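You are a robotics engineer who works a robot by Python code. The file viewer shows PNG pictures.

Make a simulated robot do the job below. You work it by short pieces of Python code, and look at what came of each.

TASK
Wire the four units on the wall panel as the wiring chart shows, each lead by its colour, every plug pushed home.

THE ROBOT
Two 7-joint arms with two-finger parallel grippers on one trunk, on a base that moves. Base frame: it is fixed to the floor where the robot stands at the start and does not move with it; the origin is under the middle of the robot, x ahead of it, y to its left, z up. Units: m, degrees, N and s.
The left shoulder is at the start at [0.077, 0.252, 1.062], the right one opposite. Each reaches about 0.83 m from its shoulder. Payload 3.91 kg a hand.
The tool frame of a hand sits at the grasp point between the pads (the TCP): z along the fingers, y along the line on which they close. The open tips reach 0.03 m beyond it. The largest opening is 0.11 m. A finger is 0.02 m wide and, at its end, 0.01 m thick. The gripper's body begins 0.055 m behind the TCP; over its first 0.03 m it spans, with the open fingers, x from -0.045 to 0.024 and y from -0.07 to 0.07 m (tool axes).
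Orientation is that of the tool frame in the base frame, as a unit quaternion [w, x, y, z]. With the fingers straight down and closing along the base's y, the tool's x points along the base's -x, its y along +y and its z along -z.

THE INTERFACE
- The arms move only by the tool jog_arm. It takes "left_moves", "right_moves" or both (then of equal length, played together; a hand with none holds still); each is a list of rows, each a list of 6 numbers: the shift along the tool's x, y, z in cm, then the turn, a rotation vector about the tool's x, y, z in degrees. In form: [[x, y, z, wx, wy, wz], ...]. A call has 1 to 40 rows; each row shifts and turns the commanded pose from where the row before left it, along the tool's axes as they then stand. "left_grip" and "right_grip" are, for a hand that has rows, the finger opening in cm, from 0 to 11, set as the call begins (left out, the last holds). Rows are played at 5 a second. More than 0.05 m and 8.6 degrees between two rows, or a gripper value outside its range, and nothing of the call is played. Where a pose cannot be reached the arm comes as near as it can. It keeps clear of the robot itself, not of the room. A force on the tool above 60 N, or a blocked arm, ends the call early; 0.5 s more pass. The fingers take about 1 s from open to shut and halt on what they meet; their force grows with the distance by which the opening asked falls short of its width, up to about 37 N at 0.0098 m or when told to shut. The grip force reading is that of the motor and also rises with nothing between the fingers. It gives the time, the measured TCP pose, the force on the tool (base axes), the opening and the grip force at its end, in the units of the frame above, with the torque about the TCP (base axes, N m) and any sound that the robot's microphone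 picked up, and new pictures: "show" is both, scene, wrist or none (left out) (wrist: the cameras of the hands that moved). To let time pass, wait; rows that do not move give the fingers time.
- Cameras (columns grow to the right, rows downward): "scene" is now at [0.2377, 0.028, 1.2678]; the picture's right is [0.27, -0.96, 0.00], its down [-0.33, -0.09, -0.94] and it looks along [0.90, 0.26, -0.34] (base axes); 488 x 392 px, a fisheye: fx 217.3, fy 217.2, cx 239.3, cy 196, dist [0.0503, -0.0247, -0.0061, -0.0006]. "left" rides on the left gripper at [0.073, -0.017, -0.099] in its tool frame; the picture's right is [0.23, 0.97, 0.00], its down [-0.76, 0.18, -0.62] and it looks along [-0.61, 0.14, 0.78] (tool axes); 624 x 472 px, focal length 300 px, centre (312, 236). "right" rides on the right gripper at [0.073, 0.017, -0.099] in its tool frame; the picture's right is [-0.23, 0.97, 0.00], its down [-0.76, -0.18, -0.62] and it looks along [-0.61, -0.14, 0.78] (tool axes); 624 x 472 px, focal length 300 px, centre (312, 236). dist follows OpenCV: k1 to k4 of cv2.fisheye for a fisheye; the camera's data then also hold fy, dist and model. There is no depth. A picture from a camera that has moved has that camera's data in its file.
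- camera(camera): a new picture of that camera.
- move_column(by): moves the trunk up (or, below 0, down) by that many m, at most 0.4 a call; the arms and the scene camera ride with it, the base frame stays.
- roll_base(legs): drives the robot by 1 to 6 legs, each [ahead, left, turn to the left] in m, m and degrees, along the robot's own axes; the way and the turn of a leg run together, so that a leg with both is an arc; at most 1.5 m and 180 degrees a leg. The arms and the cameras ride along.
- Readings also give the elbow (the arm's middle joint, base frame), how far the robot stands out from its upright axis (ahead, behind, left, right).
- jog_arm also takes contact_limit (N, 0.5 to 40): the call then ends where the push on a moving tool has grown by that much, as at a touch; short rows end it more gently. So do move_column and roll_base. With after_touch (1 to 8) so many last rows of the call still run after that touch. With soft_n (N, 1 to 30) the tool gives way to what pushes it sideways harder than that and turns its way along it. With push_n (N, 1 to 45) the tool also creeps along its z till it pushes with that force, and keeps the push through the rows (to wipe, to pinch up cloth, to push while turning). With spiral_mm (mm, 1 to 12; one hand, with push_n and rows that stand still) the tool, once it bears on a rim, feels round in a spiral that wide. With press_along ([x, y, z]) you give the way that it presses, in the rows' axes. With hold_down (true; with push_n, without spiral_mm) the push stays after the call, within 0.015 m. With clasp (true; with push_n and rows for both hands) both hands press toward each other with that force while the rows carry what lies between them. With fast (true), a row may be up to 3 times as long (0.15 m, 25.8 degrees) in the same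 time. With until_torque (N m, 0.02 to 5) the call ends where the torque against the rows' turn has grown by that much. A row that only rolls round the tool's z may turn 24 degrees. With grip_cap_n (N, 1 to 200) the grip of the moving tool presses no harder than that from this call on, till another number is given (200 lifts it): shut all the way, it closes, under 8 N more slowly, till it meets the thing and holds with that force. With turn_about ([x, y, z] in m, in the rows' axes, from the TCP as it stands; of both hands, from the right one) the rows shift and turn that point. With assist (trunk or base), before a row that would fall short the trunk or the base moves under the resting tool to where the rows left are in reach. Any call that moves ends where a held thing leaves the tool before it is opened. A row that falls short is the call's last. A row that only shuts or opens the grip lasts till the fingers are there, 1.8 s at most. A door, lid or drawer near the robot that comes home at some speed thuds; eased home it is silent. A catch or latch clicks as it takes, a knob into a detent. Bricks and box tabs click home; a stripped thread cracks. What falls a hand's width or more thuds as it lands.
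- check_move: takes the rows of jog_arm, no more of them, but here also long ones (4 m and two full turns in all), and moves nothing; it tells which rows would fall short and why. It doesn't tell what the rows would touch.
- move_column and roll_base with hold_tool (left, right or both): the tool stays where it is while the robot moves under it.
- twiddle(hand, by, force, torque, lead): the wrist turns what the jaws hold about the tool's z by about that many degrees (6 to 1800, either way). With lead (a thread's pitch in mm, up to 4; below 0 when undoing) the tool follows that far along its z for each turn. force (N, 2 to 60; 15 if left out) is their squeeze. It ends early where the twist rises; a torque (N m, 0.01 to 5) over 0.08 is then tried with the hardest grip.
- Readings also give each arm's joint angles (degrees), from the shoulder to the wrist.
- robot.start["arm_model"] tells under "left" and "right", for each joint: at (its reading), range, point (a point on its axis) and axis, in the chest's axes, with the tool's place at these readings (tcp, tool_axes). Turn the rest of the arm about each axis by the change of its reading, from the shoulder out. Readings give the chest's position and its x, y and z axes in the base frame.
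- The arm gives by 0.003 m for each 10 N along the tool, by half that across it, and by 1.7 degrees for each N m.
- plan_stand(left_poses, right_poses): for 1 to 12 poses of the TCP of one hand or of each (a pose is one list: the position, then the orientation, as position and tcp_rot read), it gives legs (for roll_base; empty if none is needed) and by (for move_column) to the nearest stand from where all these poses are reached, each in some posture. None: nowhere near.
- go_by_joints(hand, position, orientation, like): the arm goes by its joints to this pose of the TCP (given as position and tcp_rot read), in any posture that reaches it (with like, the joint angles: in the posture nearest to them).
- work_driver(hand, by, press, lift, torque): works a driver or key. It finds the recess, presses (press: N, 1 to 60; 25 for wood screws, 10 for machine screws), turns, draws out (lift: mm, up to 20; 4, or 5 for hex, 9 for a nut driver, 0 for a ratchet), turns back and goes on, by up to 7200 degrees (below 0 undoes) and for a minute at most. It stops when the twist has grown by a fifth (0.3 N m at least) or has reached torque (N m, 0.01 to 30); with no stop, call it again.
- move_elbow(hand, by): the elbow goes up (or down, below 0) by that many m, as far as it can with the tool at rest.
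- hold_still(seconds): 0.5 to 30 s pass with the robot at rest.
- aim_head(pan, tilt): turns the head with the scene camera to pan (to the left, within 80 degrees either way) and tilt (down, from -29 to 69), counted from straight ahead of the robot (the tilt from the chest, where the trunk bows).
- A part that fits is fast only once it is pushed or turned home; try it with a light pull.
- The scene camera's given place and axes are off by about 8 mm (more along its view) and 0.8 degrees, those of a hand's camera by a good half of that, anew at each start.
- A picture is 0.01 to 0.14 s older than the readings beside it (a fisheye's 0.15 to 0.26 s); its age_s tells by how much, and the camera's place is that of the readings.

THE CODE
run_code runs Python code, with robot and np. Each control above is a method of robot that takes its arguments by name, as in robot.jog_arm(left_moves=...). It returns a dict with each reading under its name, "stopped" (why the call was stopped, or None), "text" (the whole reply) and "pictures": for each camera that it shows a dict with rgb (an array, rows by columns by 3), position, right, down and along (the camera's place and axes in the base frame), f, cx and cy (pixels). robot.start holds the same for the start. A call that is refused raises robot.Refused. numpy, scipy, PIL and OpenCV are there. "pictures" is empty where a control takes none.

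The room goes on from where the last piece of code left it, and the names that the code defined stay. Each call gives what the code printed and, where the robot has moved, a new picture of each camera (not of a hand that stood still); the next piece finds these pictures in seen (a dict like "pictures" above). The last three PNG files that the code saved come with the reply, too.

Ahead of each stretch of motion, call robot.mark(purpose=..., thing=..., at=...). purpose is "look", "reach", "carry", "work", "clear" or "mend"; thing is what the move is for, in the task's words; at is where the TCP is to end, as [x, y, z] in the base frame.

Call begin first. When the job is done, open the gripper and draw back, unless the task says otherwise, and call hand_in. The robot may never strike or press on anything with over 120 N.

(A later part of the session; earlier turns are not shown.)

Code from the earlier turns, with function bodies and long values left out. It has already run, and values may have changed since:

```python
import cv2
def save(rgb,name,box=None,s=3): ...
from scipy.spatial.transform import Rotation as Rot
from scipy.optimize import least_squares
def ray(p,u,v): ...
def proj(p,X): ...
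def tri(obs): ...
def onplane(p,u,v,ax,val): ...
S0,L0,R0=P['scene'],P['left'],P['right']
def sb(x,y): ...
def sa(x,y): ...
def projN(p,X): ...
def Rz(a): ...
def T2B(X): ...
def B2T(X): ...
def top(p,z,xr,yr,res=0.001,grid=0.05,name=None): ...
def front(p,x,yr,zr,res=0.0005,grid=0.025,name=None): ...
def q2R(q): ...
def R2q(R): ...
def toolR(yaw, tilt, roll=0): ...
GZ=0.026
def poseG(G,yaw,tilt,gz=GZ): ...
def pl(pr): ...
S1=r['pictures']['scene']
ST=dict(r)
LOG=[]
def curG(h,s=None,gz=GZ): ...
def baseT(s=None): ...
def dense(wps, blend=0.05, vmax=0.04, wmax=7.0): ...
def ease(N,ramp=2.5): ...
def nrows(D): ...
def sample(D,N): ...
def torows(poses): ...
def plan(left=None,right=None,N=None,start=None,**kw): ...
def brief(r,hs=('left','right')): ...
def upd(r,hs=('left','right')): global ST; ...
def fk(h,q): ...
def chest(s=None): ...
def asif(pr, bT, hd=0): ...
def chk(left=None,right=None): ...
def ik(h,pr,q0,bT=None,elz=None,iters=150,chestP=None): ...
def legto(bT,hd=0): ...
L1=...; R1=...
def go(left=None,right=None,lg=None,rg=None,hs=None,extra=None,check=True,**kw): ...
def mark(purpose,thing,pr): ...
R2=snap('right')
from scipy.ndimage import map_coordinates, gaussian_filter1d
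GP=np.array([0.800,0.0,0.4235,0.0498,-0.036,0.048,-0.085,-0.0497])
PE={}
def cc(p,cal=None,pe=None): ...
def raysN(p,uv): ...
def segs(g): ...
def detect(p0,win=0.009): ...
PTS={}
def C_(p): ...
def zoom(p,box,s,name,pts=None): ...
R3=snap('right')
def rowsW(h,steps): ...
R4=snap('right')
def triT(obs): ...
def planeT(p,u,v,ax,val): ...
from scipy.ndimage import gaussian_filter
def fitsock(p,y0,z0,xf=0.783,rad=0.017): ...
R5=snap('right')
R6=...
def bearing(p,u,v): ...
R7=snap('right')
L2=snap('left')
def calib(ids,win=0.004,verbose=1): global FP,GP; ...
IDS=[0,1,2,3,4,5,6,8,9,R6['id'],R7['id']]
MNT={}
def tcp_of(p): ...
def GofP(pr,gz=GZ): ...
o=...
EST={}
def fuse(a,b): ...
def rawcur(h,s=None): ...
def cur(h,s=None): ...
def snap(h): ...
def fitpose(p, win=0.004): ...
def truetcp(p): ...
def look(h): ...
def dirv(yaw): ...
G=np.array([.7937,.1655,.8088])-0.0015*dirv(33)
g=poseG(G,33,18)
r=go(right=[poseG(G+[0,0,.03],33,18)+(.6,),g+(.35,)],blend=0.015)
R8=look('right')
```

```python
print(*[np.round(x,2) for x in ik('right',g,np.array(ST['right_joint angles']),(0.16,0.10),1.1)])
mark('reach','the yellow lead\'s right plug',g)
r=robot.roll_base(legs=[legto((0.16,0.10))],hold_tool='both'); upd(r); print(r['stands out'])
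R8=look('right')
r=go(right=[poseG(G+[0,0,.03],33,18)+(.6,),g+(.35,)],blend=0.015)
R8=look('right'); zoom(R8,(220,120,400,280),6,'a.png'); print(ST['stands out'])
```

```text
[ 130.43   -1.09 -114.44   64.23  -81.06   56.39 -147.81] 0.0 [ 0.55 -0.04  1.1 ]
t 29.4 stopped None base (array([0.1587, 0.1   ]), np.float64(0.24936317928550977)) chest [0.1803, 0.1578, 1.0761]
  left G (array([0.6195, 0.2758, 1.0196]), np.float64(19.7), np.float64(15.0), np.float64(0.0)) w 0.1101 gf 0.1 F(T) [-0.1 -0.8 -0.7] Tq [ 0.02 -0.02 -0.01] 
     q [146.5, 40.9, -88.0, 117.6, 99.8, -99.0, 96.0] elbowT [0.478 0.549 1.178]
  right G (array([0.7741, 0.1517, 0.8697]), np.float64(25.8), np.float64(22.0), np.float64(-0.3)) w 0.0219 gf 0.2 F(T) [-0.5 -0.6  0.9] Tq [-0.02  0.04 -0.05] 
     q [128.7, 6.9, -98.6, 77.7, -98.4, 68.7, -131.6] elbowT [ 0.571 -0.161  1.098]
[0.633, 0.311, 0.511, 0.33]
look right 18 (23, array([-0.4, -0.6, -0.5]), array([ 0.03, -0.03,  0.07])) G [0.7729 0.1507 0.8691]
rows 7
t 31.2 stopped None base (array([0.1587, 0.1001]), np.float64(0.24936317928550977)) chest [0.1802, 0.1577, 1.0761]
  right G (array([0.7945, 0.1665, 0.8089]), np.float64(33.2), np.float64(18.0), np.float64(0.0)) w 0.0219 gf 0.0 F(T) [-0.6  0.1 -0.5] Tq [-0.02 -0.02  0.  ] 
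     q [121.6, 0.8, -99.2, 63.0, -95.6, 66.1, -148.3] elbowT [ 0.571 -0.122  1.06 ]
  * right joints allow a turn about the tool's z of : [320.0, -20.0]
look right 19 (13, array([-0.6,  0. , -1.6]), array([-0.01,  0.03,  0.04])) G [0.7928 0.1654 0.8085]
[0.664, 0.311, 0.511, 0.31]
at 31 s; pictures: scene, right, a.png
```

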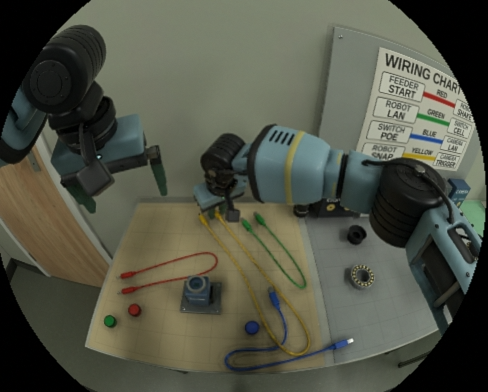

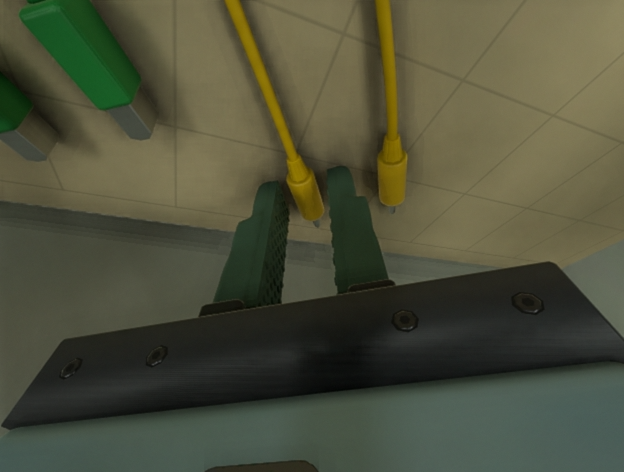

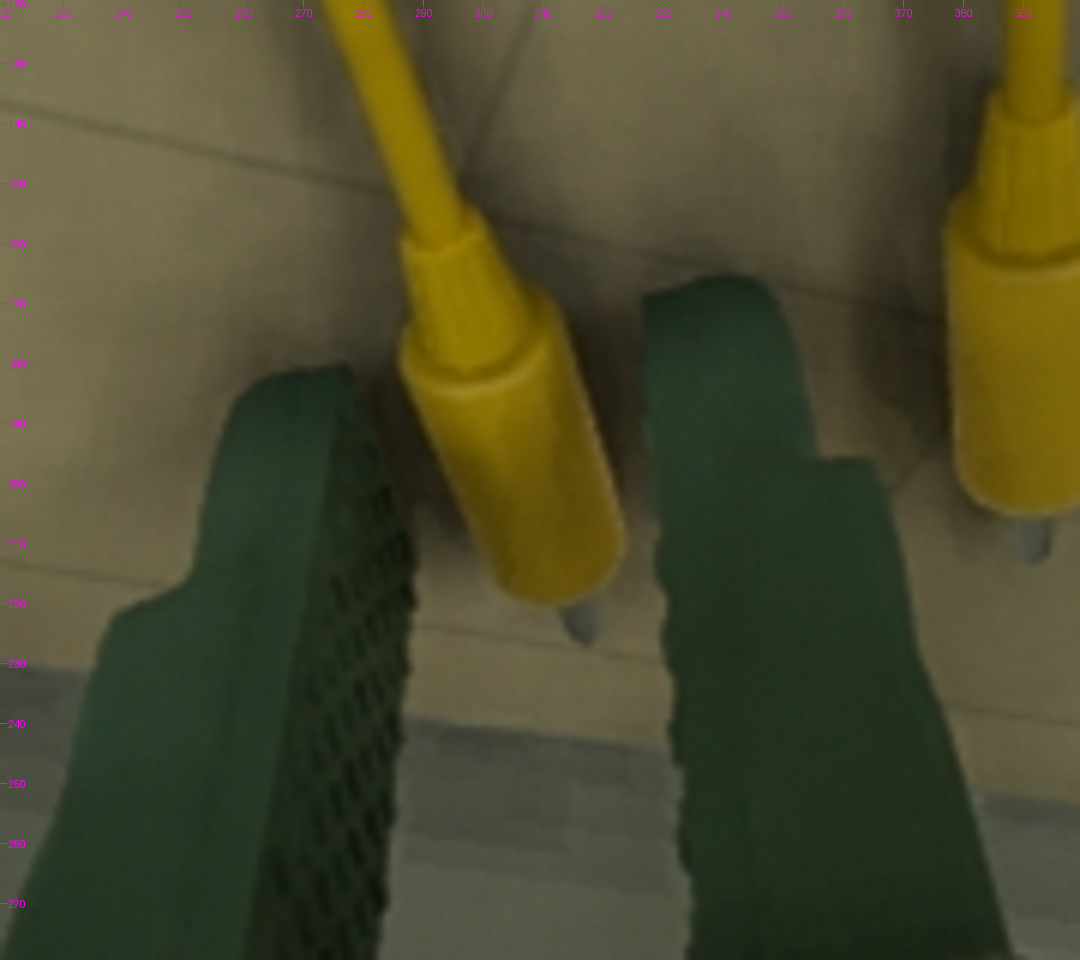

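```python
def grip(h,w,n=2):
    r=robot.jog_arm(**{h+'_moves':[[0]*6]*n,h+'_grip':w}); return upd(r,[h])
r=grip('right',0)
R9=look('right')
assert r['right_gripper_width']>0.008
G1=np.array([.7718,.1999,.8088])-0.0015*dirv(32.6)
endR=poseG([.70,-.07,.98],5,18); hovL=poseG(G1+[-.012,-.006,.058],32.6,18)
mark('carry','the yellow lead',endR)
r=go(right=[poseG(G+[-.005,-.003,.05],33,18)+(.6,),poseG([.75,.06,.94],20,18),endR],left=[poseG([.66,.29,1.0],24,16),poseG([.74,.23,.93],30,18),hovL],lg=2.2,N=16)
L3=look('left'); R10=look('right'); S5=snap('scene')
zoom(L3,(220,60,420,220),6,'a.png'); zoom(R9,(240,130,380,270),6,'b.png'); zoom(R10,(240,130,380,270),6,'c.png')
```

```text
t 31.9 stopped None base (array([0.1587, 0.1001]), np.float64(0.24936317928550977)) chest [0.1802, 0.1577, 1.0761]
  right G (array([0.7945, 0.1666, 0.8088]), np.float64(33.2), np.float64(18.0), np.float64(0.0)) w 0.011 gf 37.0 F(T) [ 0.4 -0.7  0.3] Tq [ 0.01 -0.02 -0.01] 
     q [121.6, 0.8, -99.2, 63.0, -95.6, 66.1, -148.3] elbowT [ 0.571 -0.122  1.06 ]
  * left_mean force : [-0.18, 0.08, 0.1]
  * right_mean force : [0.32, 0.0, 0.26]
  * right joints allow a turn about the tool's z of : [320.0, -20.0]
look right 20 (14, array([-0.5,  0.1, -1.6]), array([-0.01,  0.03,  0.04])) G [0.7929 0.1655 0.8085]
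rows 16
t 35.6 stopped None base (array([0.1587, 0.1001]), np.float64(0.24936317928550977)) chest [0.1804, 0.1579, 1.0756]
  left G (array([0.7601, 0.192 , 0.8665]), np.float64(32.8), np.float64(18.0), np.float64(-0.0)) w 0.022 gf 0.1 F(T) [ 0.1 -0.2  0.4] Tq [ 0.03 -0.02 -0.01] 
     q [129.8, 17.5, -99.6, 86.1, 80.1, -86.7, 101.6] elbowT [0.559 0.424 1.105]
  right G (array([ 0.6994, -0.069 ,  0.9796]), np.float64(5.2), np.float64(17.8), np.float64(-0.1)) w 0.011 gf 37.2 F(T) [ 0.1 -0.1  0.1] Tq [-0.02 -0.02  0.  ] 
     q [143.2, 41.0, -95.2, 108.8, -88.1, 85.1, -117.0] elbowT [ 0.49  -0.345  1.159]
  * left joints allow a turn about the tool's z of : [270.0, -70.0]
  * right joints allow a turn about the tool's z of : [290.0, -50.0]
look left 21 (28, array([-0.1, -1.5, -0.7]), array([ 0.03, -0.04,  0.07])) G [0.7588 0.1904 0.8654]
look right 22 (27, array([ 0.8,  0.1, -0.9]), array([-0.03, -0.03,  0.11])) G [ 0.6988 -0.0682  0.9795]
at 36 s; pictures: scene, right, left, a.png, b.png, c.png
```

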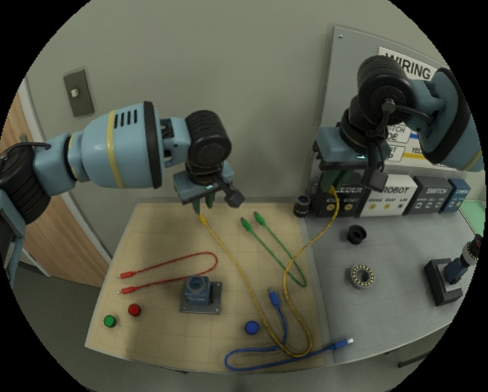

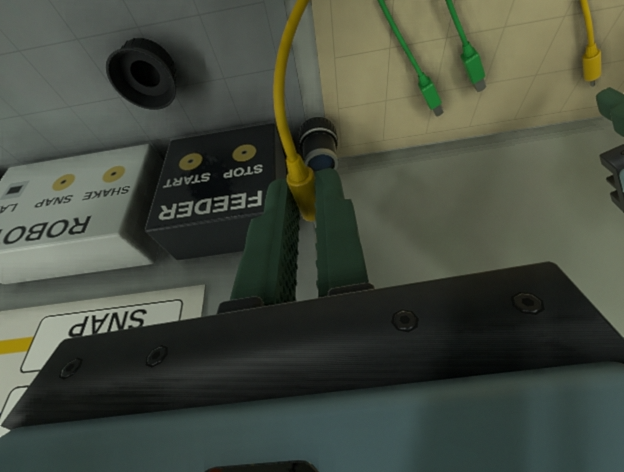

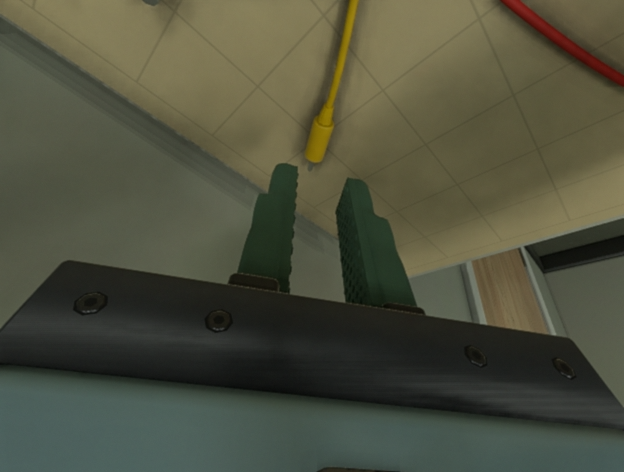

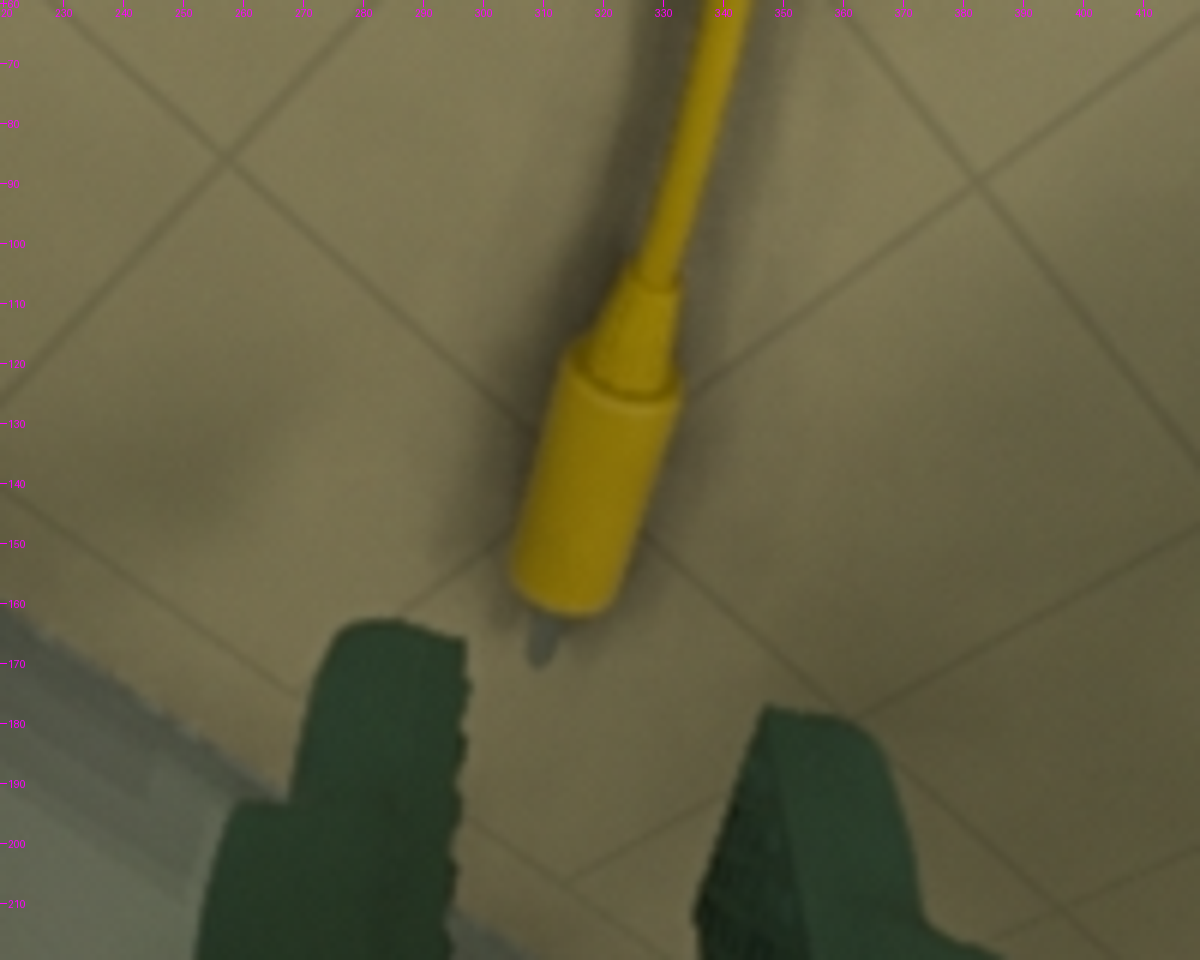

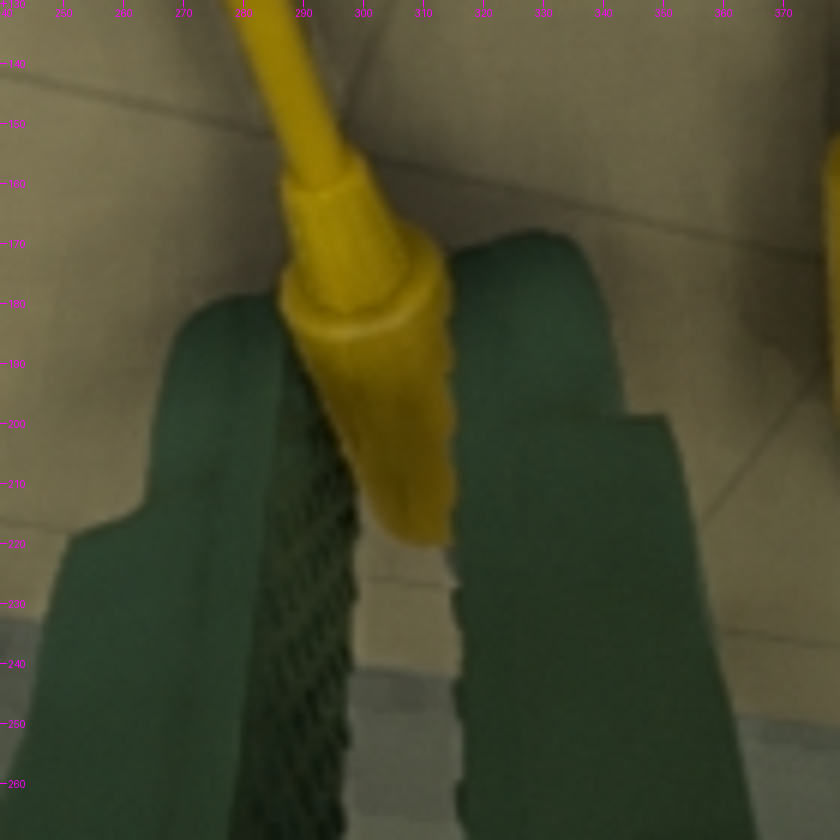

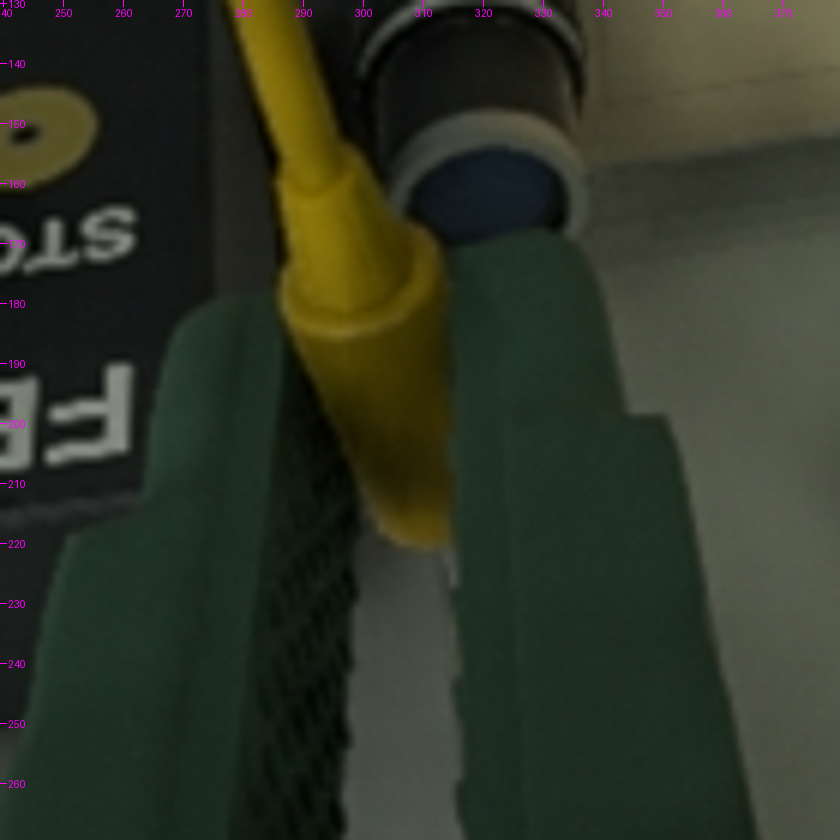

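```python
a=planeT(L3,323,121,2,.8081); b=planeT(L3,309.3,170,2,.8081); print(a,b,np.degrees(np.arctan2(*(b-a)[[1,0]])))
def tipvec(h,p,tipT):
    t,R=truetcp(p); v=R.T@(T2B(tipT)-t); v[1]=0; return v
TIP={'right':tipvec('right',R9,[.8155,.1795,.8081])}; print(TIP)
yaw1=np.degrees(np.arctan2(*(b-a)[[1,0]]))
G1=b-0.0266*dirv(yaw1); G1[2]=.8086; print(G1)
g=poseG(G1,yaw1,18)
mark('reach','the yellow lead\'s left plug',g)
r=go(left=[poseG(G1+[0,0,.03],yaw1,18)+(.6,),g+(.35,)],blend=0.015)
L4=look('left')
front(C_(R10),0.7827,(-0.42,-0.1),(0.80,0.92),res=0.00025,name='a.png')
zoom(L4,(240,130,380,270),6,'b.png')
```

```text
[0.7609 0.1922 0.8081] [0.7943 0.2145 0.8081] 33.822930990532214
{'right': array([-0.0252,  0.    ,  0.0346])}
[0.7722 0.1997 0.8086]
rows 6
t 37.3 stopped None base (array([0.1587, 0.1001]), np.float64(0.24936317928550977)) chest [0.1797, 0.1587, 1.0772]
  left G (array([0.7724, 0.2045, 0.8088]), np.float64(33.8), np.float64(18.0), np.float64(0.1)) w 0.0217 gf 0.6 F(T) [0.1 0.3 1.1] Tq [-0.02 -0.    0.02] 
     q [124.4, 17.3, -102.7, 82.6, 75.9, -81.5, 101.3] elbowT [0.56  0.424 1.075]
  * left joints allow a turn about the tool's z of : [270.0, -70.0]
look left 24 (21, array([-0.6, -1.3, -0.5]), array([ 0.02, -0.04,  0.04])) G [0.7718 0.2021 0.8084]
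at 37 s; pictures: scene, left, a.png, b.png
```

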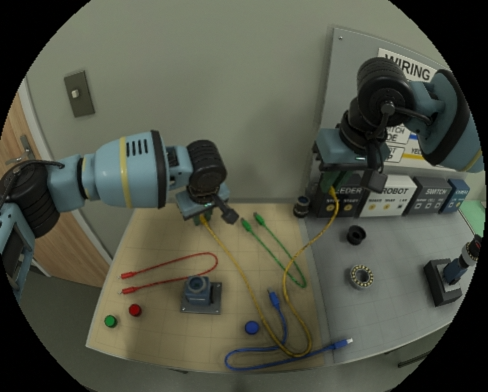

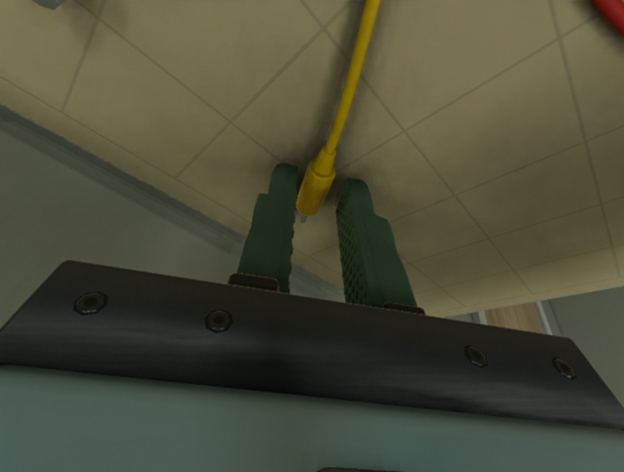

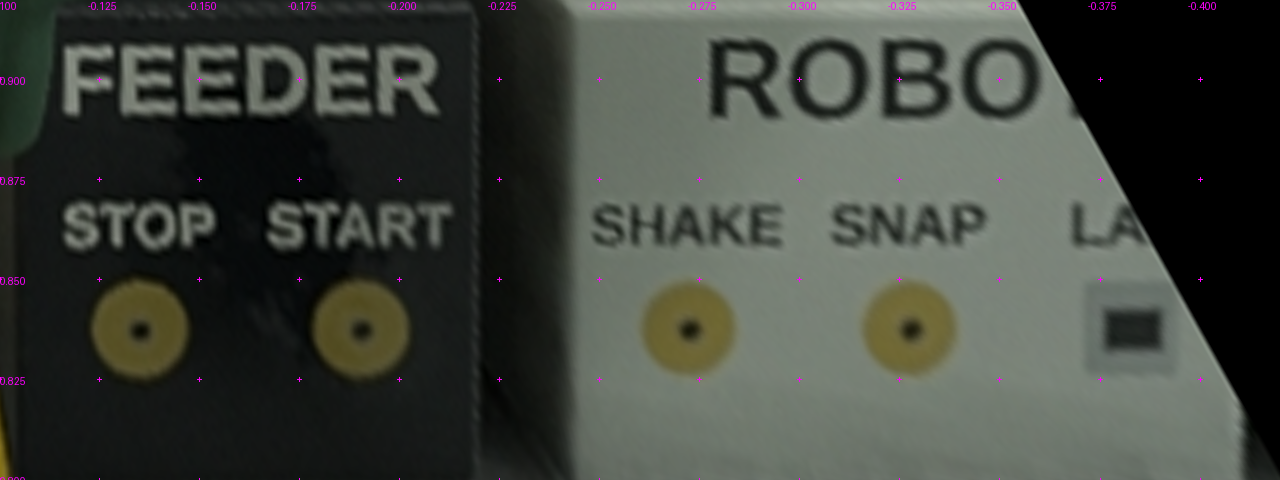

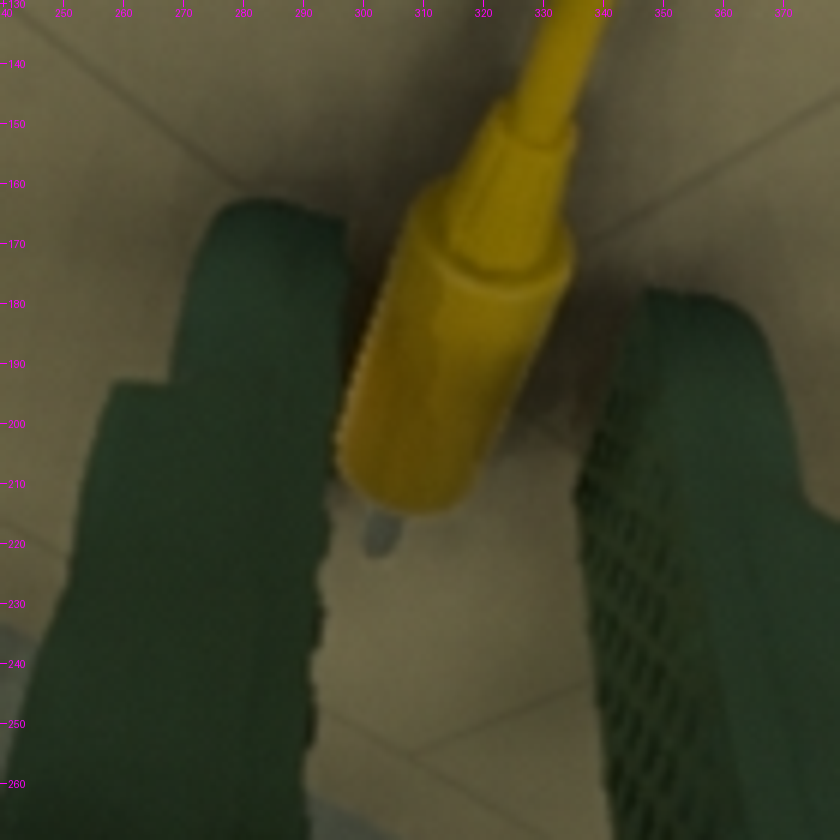

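```python
r=grip('left',0); L5=look('left'); assert r['left_gripper_width']>0.008
TIP['left']=tipvec('left',L5,b); print(TIP)
eL=poseG([.73,.225,1.19],0,18); eR=poseG([.73,-.17,1.19],0,18)
mark('carry','the yellow lead',eL)
r=go(left=[poseG([.765,.197,.87],32,18)+(.6,),poseG([.68,.19,1.02],18,18),poseG([.655,.2,1.15],5,18),eL],
     right=[poseG([.69,-.09,1.0],4,18)+(.3,),poseG([.665,-.13,1.07],2,18)+(.5,),poseG([.655,-.16,1.16],0,18),eR],N=22)
S6=snap('scene'); save(S6['rgb'],'a.png',None,2.5)
```

```text
t 38.2 stopped None base (array([0.1587, 0.1001]), np.float64(0.24936317928550977)) chest [0.1799, 0.1586, 1.0772]
  left G (array([0.7724, 0.2045, 0.8088]), np.float64(33.8), np.float64(18.0), np.float64(0.1)) w 0.011 gf 36.4 F(T) [-0.2  0.1  1.6] Tq [0.   0.   0.01] 
     q [124.4, 17.3, -102.7, 82.6, 75.9, -81.5, 101.3] elbowT [0.56  0.425 1.075]
  * left_mean force : [0.12, 0.08, 0.24]
  * right_mean force : [0.13, 0.0, -0.16]
  * left joints allow a turn about the tool's z of : [270.0, -70.0]
look left 25 (22, array([-0.6, -1.3, -0.5]), array([ 0.02, -0.05,  0.04])) G [0.7718 0.2021 0.8084]
{'right': array([-0.0252,  0.    ,  0.0346]), 'left': array([-0.0243,  0.    ,  0.0341])}
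rows 22
t 43.1 stopped None base (array([0.1587, 0.1001]), np.float64(0.24936317928550977)) chest [0.1798, 0.1586, 1.0758]
  left G (array([0.7282, 0.2261, 1.1916]), np.float64(0.3), np.float64(17.9), np.float64(-0.0)) w 0.011 gf 36.5 F(T) [-0.5 -0.3 -0.6] Tq [0.03 0.03 0.  ] 
     q [154.3, 19.9, -80.2, 70.7, 98.2, -108.1, 53.4] elbowT [0.504 0.437 1.243]
  right G (array([ 0.7304, -0.1719,  1.191 ]), np.float64(-0.3), np.float64(18.0), np.float64(0.1)) w 0.011 gf 37.1 F(T) [-1.1  1.4  0.4] Tq [-0.01 -0.01 -0.01] 
     q [158.5, 38.8, -87.7, 76.2, -79.0, 106.6, -140.1] elbowT [ 0.461 -0.334  1.23 ]
  * left joints allow a turn about the tool's z of : [220.0, -120.0]
  * right joints allow a turn about the tool's z of : [310.0, -30.0]
at 44 s; pictures: scene, right, left, a.png
```

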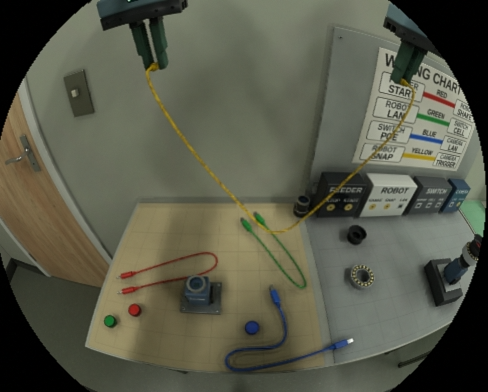

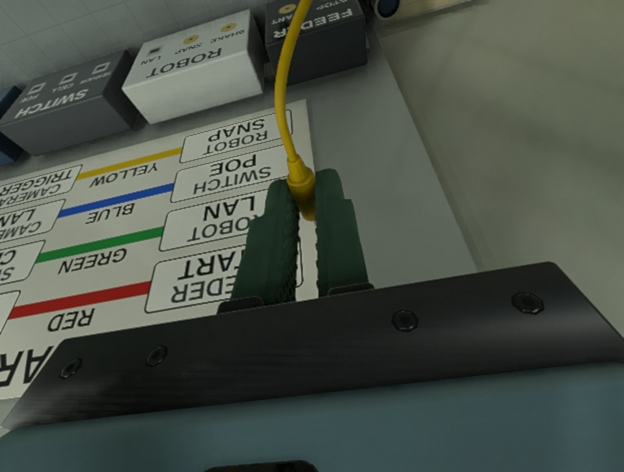

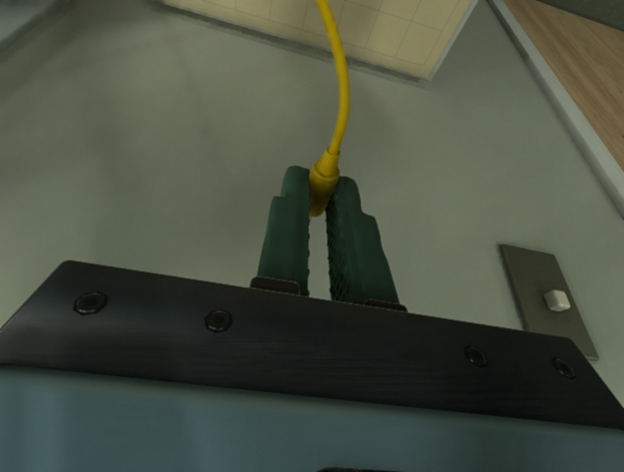

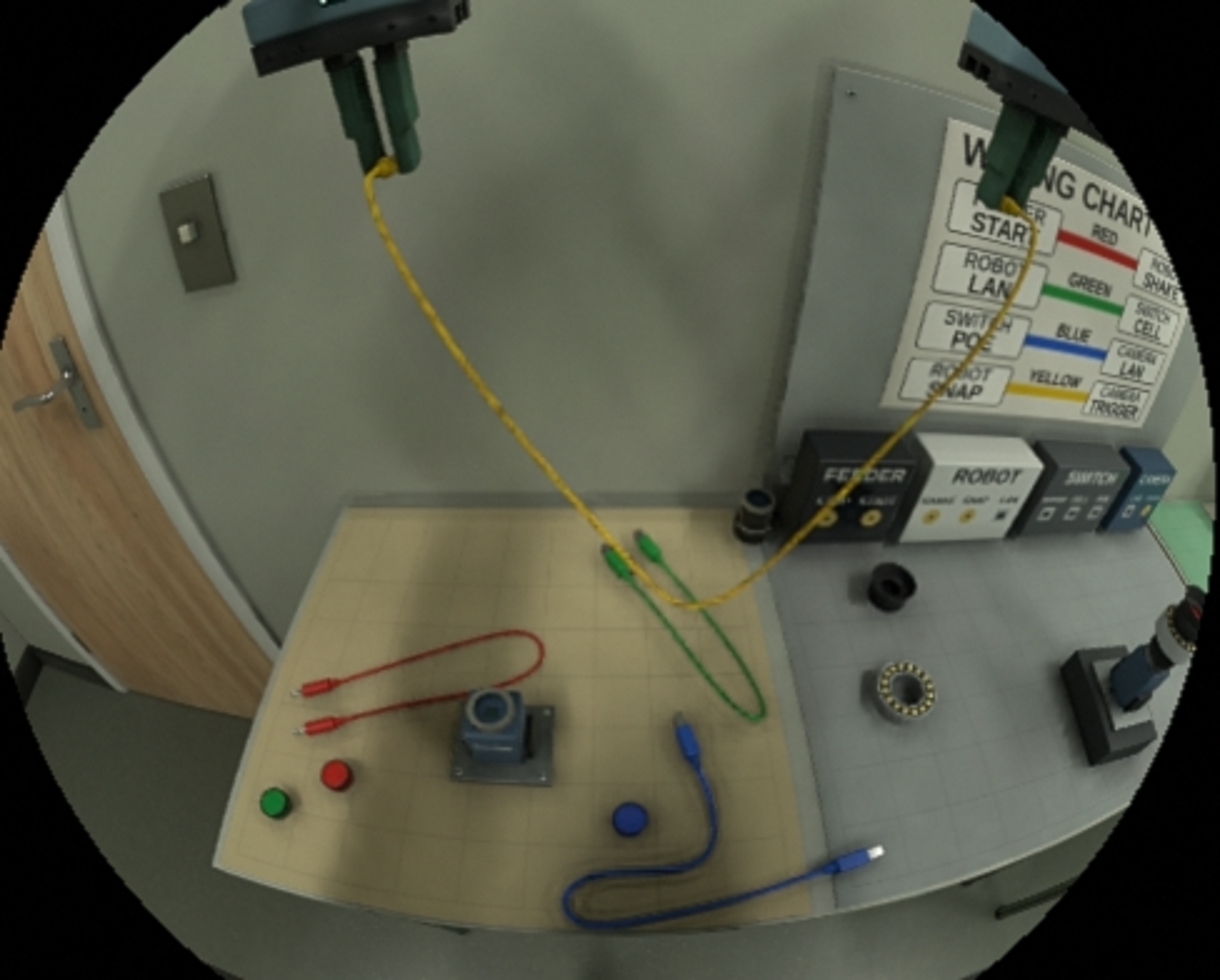

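```python
R11=look('right')
mark('carry','the yellow lead',poseG([.73,-.315,1.19],0,18))
r=robot.roll_base(legs=[legto((0.155,-0.44))]); upd(r); print(r['stands out'])
S7=look('scene'); R12=look('right'); L6=look('left')
save(S7['rgb'],'a.png',None,2.5)
```

```text
look right 27 (6, array([ 0.6, -0.5, -0. ]), array([0.03, 0.03, 0.05])) G [ 0.73   -0.1721  1.1903]
t 49.8 stopped None base (array([ 0.1534, -0.4385]), np.float64(-0.4506368207144895)) chest [0.3296, -0.3578, 1.0756]
  left G (array([ 0.7249, -0.3181,  1.1906]), np.float64(-0.1), np.float64(17.9), np.float64(0.1)) w 0.011 gf 37.8 F(T) [ 0.6  0.5 -0.6] Tq [-0.02  0.02  0.  ] 
     q [154.3, 20.0, -80.2, 70.8, 98.3, -108.1, 53.5] elbowT [ 0.502 -0.104  1.239]
  right G (array([ 0.722 , -0.7164,  1.1902]), np.float64(-0.8), np.float64(18.2), np.float64(0.3)) w 0.011 gf 36.9 F(T) [-1.  -0.2  0.1] Tq [ 0.   -0.02  0.02] 
     q [158.5, 38.9, -87.7, 76.3, -79.0, 106.6, -140.1] elbowT [ 0.452 -0.878  1.229]
[0.587, 0.311, 0.412, 0.506]
look right 29 0 G [ 0.7226 -0.7161  1.1899]
look left 30 (13, array([-0.6,  0.1,  0.3]), array([-0.03, -0.09,  0.01])) G [ 0.7247 -0.3186  1.1904]
at 50 s; pictures: scene, right, left, a.png
```

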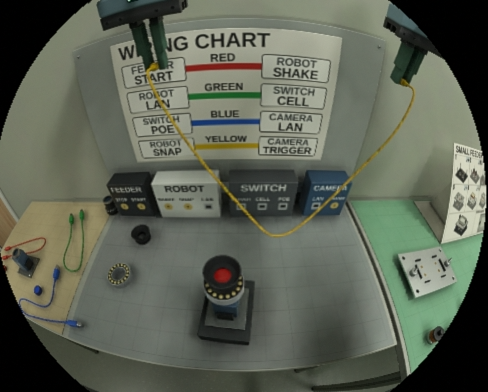

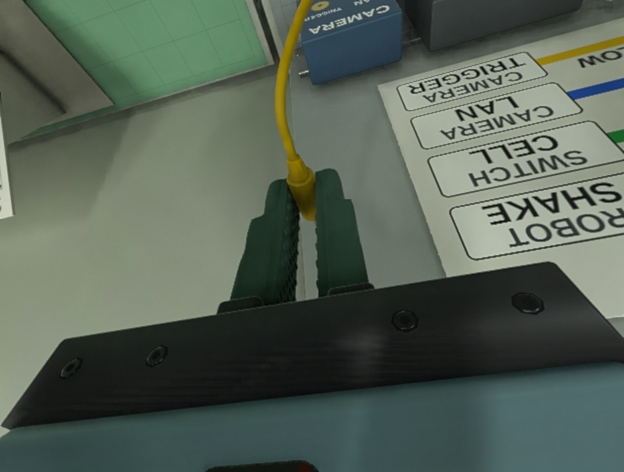

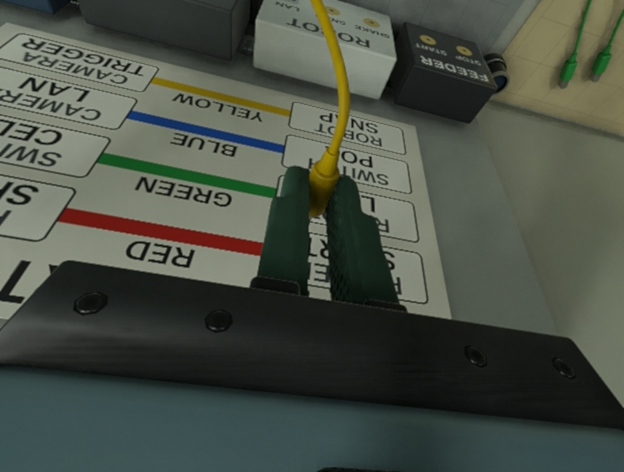

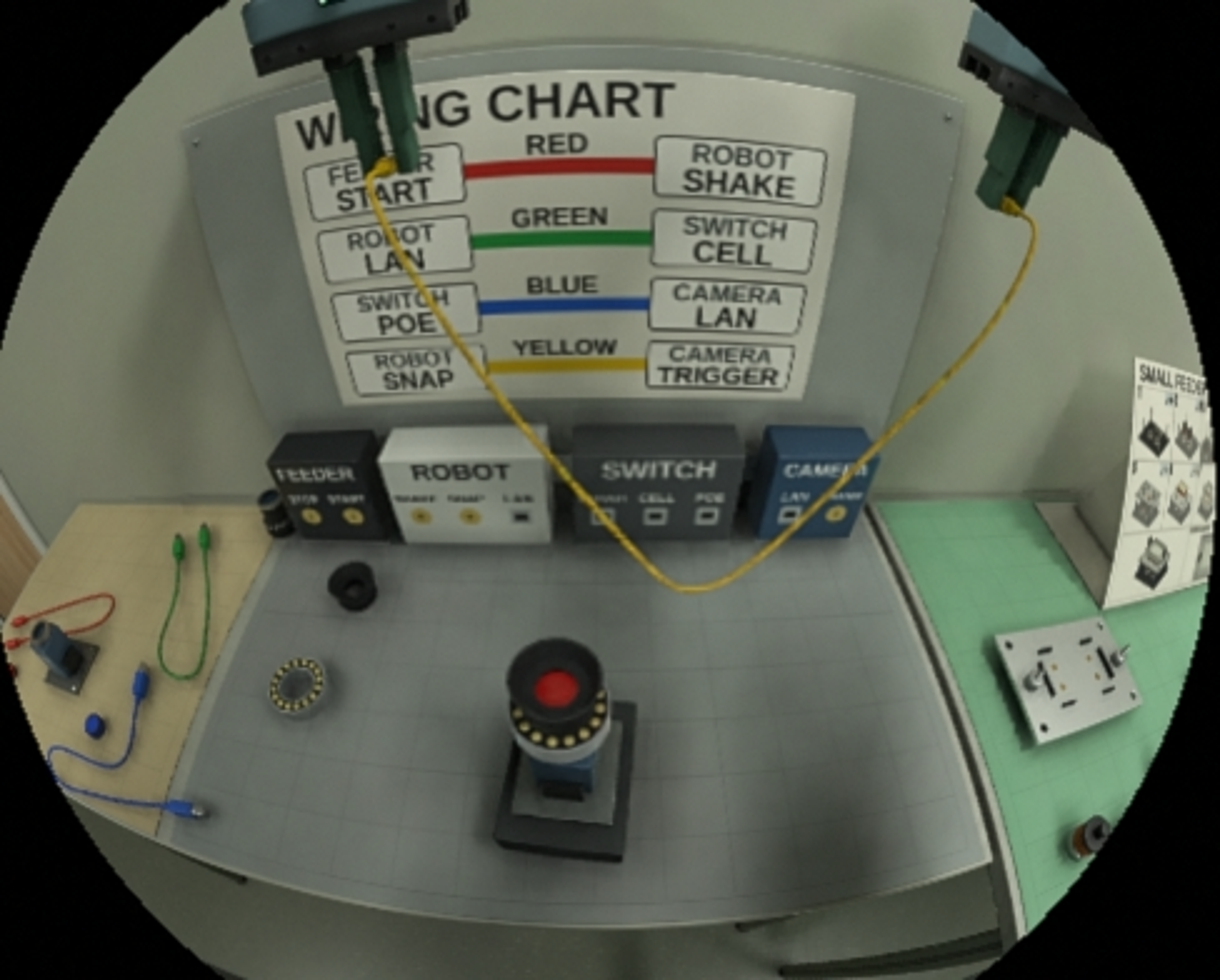

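```python
SOCK={'STOP':(-.134,'o'),'START':(-.188,'o'),'SHAKE':(-.268,'o'),'SNAP':(-.322,'o'),'RLAN':(-.376,'r'),'SERVER':(-.457,'s'),'CELL':(-.511,'s'),'POE':(-.565,'s'),'CLAN':(-.654,'s'),'TRIG':(-.708,'o')}
SP={k:np.array([.779,v[0],.842]) for k,v in SOCK.items()}
def findsock(p,k,srch=0.007,q=None):
    q=q or C_(p); c=SP[k]; kind=SOCK[k][1]; res=0.0002; n=130
    a=np.arange(-n,n+1)*res; Y,Z=np.meshgrid(a,a); W=T2B(np.stack([np.full_like(Y,c[0]),c[1]+Y,c[2]+Z],-1)); u,v=projN(q,W)
    img=np.asarray(p['rgb']).astype(np.float32); H,Wd=img.shape[:2]
    if not(8<u[n,n]<Wd-8 and 6<v[n,n]<H-8): return None
    A=cv2.remap(img,u.astype(np.float32),v.astype(np.float32),cv2.INTER_CUBIC,borderMode=cv2.BORDER_REPLICATE)
    bad=(u<1)|(v<1)|(u>Wd-2)|(v>H-2)
    if kind=='o':
        F=(A[...,0]+A[...,1])/2-A[...,2]; t=np.linspace(0,2*np.pi,48,endpoint=False); N=np.stack([np.cos(t),np.sin(t)],1); B=N*0.0118
    else:
        F=A.mean(-1)*(1 if kind=='s' else -1); hw,hh=(0.0118,0.0118) if kind=='s' else (0.007,0.0052); B=[];N=[]
        for s in np.linspace(-.7,.7,10):
            B+=[(hw,s*hh),(-hw,s*hh),(s*hw,hh),(s*hw,-hh)]; N+=[(1,0),(-1,0),(0,1),(0,-1)]
        B=np.array(B);N=np.array(N,float)
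    Fs=gaussian_filter(F,2); gz,gy=np.gradient(Fs)
    gy[bad]=0;gz[bad]=0
    m=int(srch/res); S=np.zeros((2*m+1,2*m+1))
    for b_,nn in zip(B,N):
        iy,iz=int(round(b_[0]/res))+n,int(round(b_[1]/res))+n
        S+=np.sqrt(np.clip(-(gy*nn[0]+gz*nn[1])[iz-m:iz+m+1,iy-m:iy+m+1],0,None))
    iz,iy=np.unravel_index(np.argmax(S),S.shape); c0=np.array([iy-m,iz-m])*res
    s=np.arange(-.0022,.00221,.0001); E=[]
    for b_,nn in zip(B,N):
        pts=(c0+b_+s[:,None]*nn)/res+n; gr=-(map_coordinates(gy,[pts[:,1],pts[:,0]],order=1)*nn[0]+map_coordinates(gz,[pts[:,1],pts[:,0]],order=1)*nn[1]); i=np.argmax(gr)
        if 0<i<len(s)-1 and gr[i]>0.5: E.append((nn[0],nn[1],s[i],gr[i]))
    E=np.array(E)
    if len(E)<0.7*len(B): return None
    cols=[E[:,0],E[:,1],np.ones(len(E))] if kind=='o' else [E[:,0],E[:,1],abs(E[:,0]),abs(E[:,1])]
    M=np.stack(cols,1); sol=least_squares(lambda x:(M@x-E[:,2])*1e3,np.zeros(M.shape[1]),loss='cauchy',f_scale=0.2,x_scale=1e-3)
    inl=np.mean(abs(sol.fun)<0.45)*len(E)/len(B)
    if inl<0.66: return None
    X=c+[0,c0[0]+sol.x[0],c0[1]+sol.x[1]]; return proj(q,T2B(X)),X,round(inl,2),(sol.x[2:]*1000).round(1)
for p in (R0,R1,R2,R10,R11,S1,S6,S7,R12,L6):
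    for k in SOCK:
        o=findsock(p,k)
        if o: print(p['id'],p['cam'],k,o[0].round(1),o[1],o[2],o[3]); PTS.setdefault(k,[]).append((p['id'],*o[0]))
for k in PTS:
    if len(PTS[k])>1: print(k,*triT([(LOG[i],u,v) for i,u,v in PTS[k]]))
```

```text
4 right SHAKE [601.7 286.1] [ 0.779  -0.2669  0.849 ] 1.0 [-0.7]
22 right STOP [243.8 152.5] [ 0.779  -0.1334  0.8427] 0.9 [-0.]
22 right START [190.3 161.1] [ 0.779  -0.1875  0.8426] 0.88 [-0.1]
22 right SHAKE [113.3 173.6] [ 0.779  -0.2679  0.8426] 0.88 [-0.6]
22 right SNAP [ 63.1 181.8] [ 0.779  -0.3221  0.8427] 0.85 [-0.5]
22 right RLAN [ 14.  189.5] [ 0.779  -0.3769  0.8423] 1.0 [-0.1 -0.5]
SHAKE [ 0.7714 -0.2592  0.8522] [-0.1  0.   0.1  0. ]
at 50 s; pictures: none, as the robot has not moved
```

```python
cR=B2T(C_(R10)['position'])
for k in SP:
    SP[k]=cR+(np.array([.779,SOCK[k][0],.8426])-cR)*((.7715-cR[0])/(.779-cR[0]))
for k,y in zip(('SERVER','CELL','POE','CLAN','TRIG'),(-.4425,-.4945,-.5465,-.632,-.684)): SP[k][1]=y
front(C_(S7),0.7715,(-0.76,-0.08),(0.79,0.94),res=0.0005,name='a.png')
front(C_(R11),0.7715,(-0.76,-0.08),(0.79,0.94),res=0.0005,name='b.png')
front(C_(L6),0.7715,(-0.76,-0.08),(0.79,0.94),res=0.0005,name='c.png')
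print(SP)
```

```text
{'STOP': array([ 0.7715, -0.1309,  0.8519]), 'START': array([ 0.7715, -0.1828,  0.8519]), 'SHAKE': array([ 0.7715, -0.2596,  0.8519]), 'SNAP': array([ 0.7715, -0.3114,  0.8519]), 'RLAN': array([ 0.7715, -0.3633,  0.8519]), 'SERVER': array([ 0.7715, -0.4425,  0.8519]), 'CELL': array([ 0.7715, -0.4945,  0.8519]), 'POE': array([ 0.7715, -0.5465,  0.8519]), 'CLAN': array([ 0.7715, -0.632 ,  0.8519]), 'TRIG': array([ 0.7715, -0.684 ,  0.8519])}
at 50 s; pictures: a.png, b.png, c.png
```

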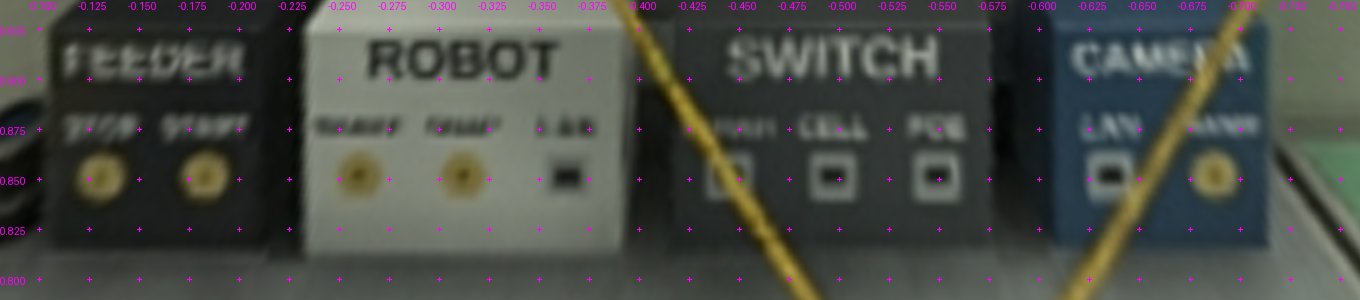

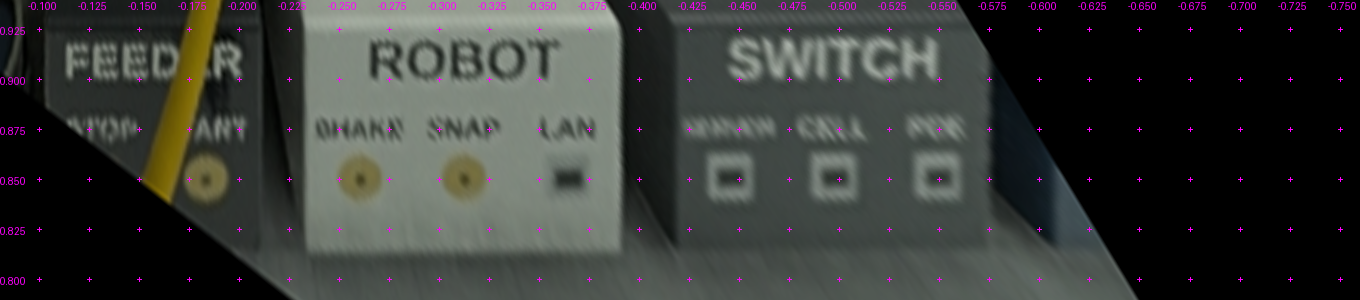

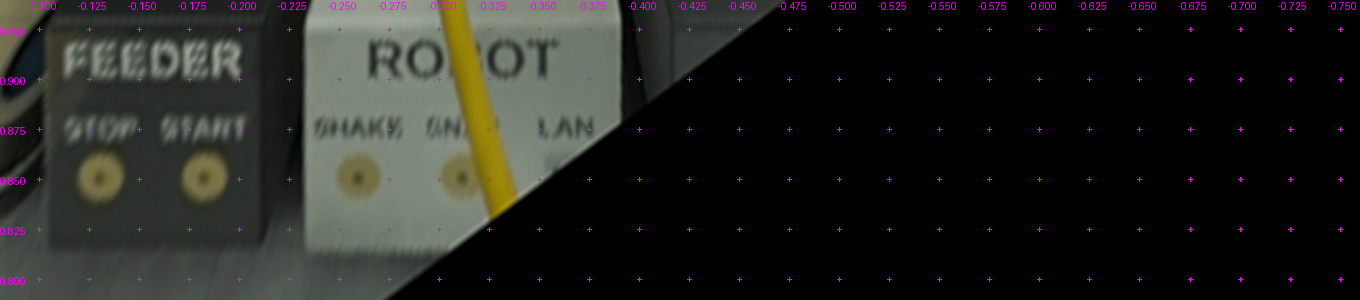

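```python
for k,y in zip(('SERVER','CELL','POE','CLAN','TRIG'),(-.445,-.497,-.549,-.635,-.687)): SP[k][1]=y
TILT={'left':18,'right':18}
def poseTip(h,X,yaw=0,tilt=None,roll=0):
    R=toolR(yaw,TILT[h] if tilt is None else tilt,roll); return T2B(X)-R@TIP[h],R
pL=poseTip('left',SP['SNAP']-[.02,0,0]); pR=poseTip('right',SP['TRIG']-[.02,0,0])
mark('carry','the yellow lead, to ROBOT SNAP and CAMERA TRIGGER',pL)
r=go(left=[poseG([.695,-.305,1.07],0,18),poseG([.70,-.305,.90],0,18)+(.8,),pL+(.6,)],right=[poseG([.695,-.705,1.07],0,18),poseG([.70,-.695,.90],0,18)+(.8,),pR+(.6,)])
L7=look('left'); R13=look('right'); S8=snap('scene')
front(C_(L7),0.7715,(-0.46,-0.16),(0.81,0.90),res=0.00025,name='a.png')
front(C_(R13),0.7715,(-0.78,-0.48),(0.81,0.90),res=0.00025,name='b.png')
save(S8['rgb'],'c.png',(60,100,440,392),3)
```

```text
rows 13
t 53.2 stopped None base (array([ 0.1533, -0.4387]), np.float64(-0.4506368207144895)) chest [0.3304, -0.3597, 1.0737]
  left G (array([ 0.7261, -0.311 ,  0.8534]), np.float64(-0.1), np.float64(17.9), np.float64(0.1)) w 0.011 gf 37.4 F(T) [-0.3 -0.9 -0.5] Tq [ 0.03 -0.01  0.01] 
     q [125.5, 32.8, -95.1, 103.0, 74.9, -80.4, 72.2] elbowT [ 0.529 -0.033  1.075]
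  right G (array([ 0.7257, -0.6873,  0.8549]), np.float64(0.1), np.float64(17.9), np.float64(0.0)) w 0.011 gf 37.1 F(T) [-0.1 -0.2 -0.2] Tq [ 0.04 -0.01 -0.01] 
     q [129.4, 49.5, -100.1, 106.7, -102.1, 74.7, -120.8] elbowT [ 0.466 -0.927  1.087]
  * left joints allow a turn about the tool's z of : [240.0, -100.0]
  * right joints allow a turn about the tool's z of : [300.0, -50.0]
look left 31 (10, array([-1. , -0.8, -0.5]), array([ 0.04, -0.04, -0.02])) G [ 0.7256 -0.3119  0.8528]
look right 32 (9, array([-0.1,  0.7, -0. ]), array([-0.01, -0.01,  0.03])) G [ 0.7257 -0.6886  0.8537]
at 53 s; pictures: scene, right, left, a.png, b.png, c.png
```

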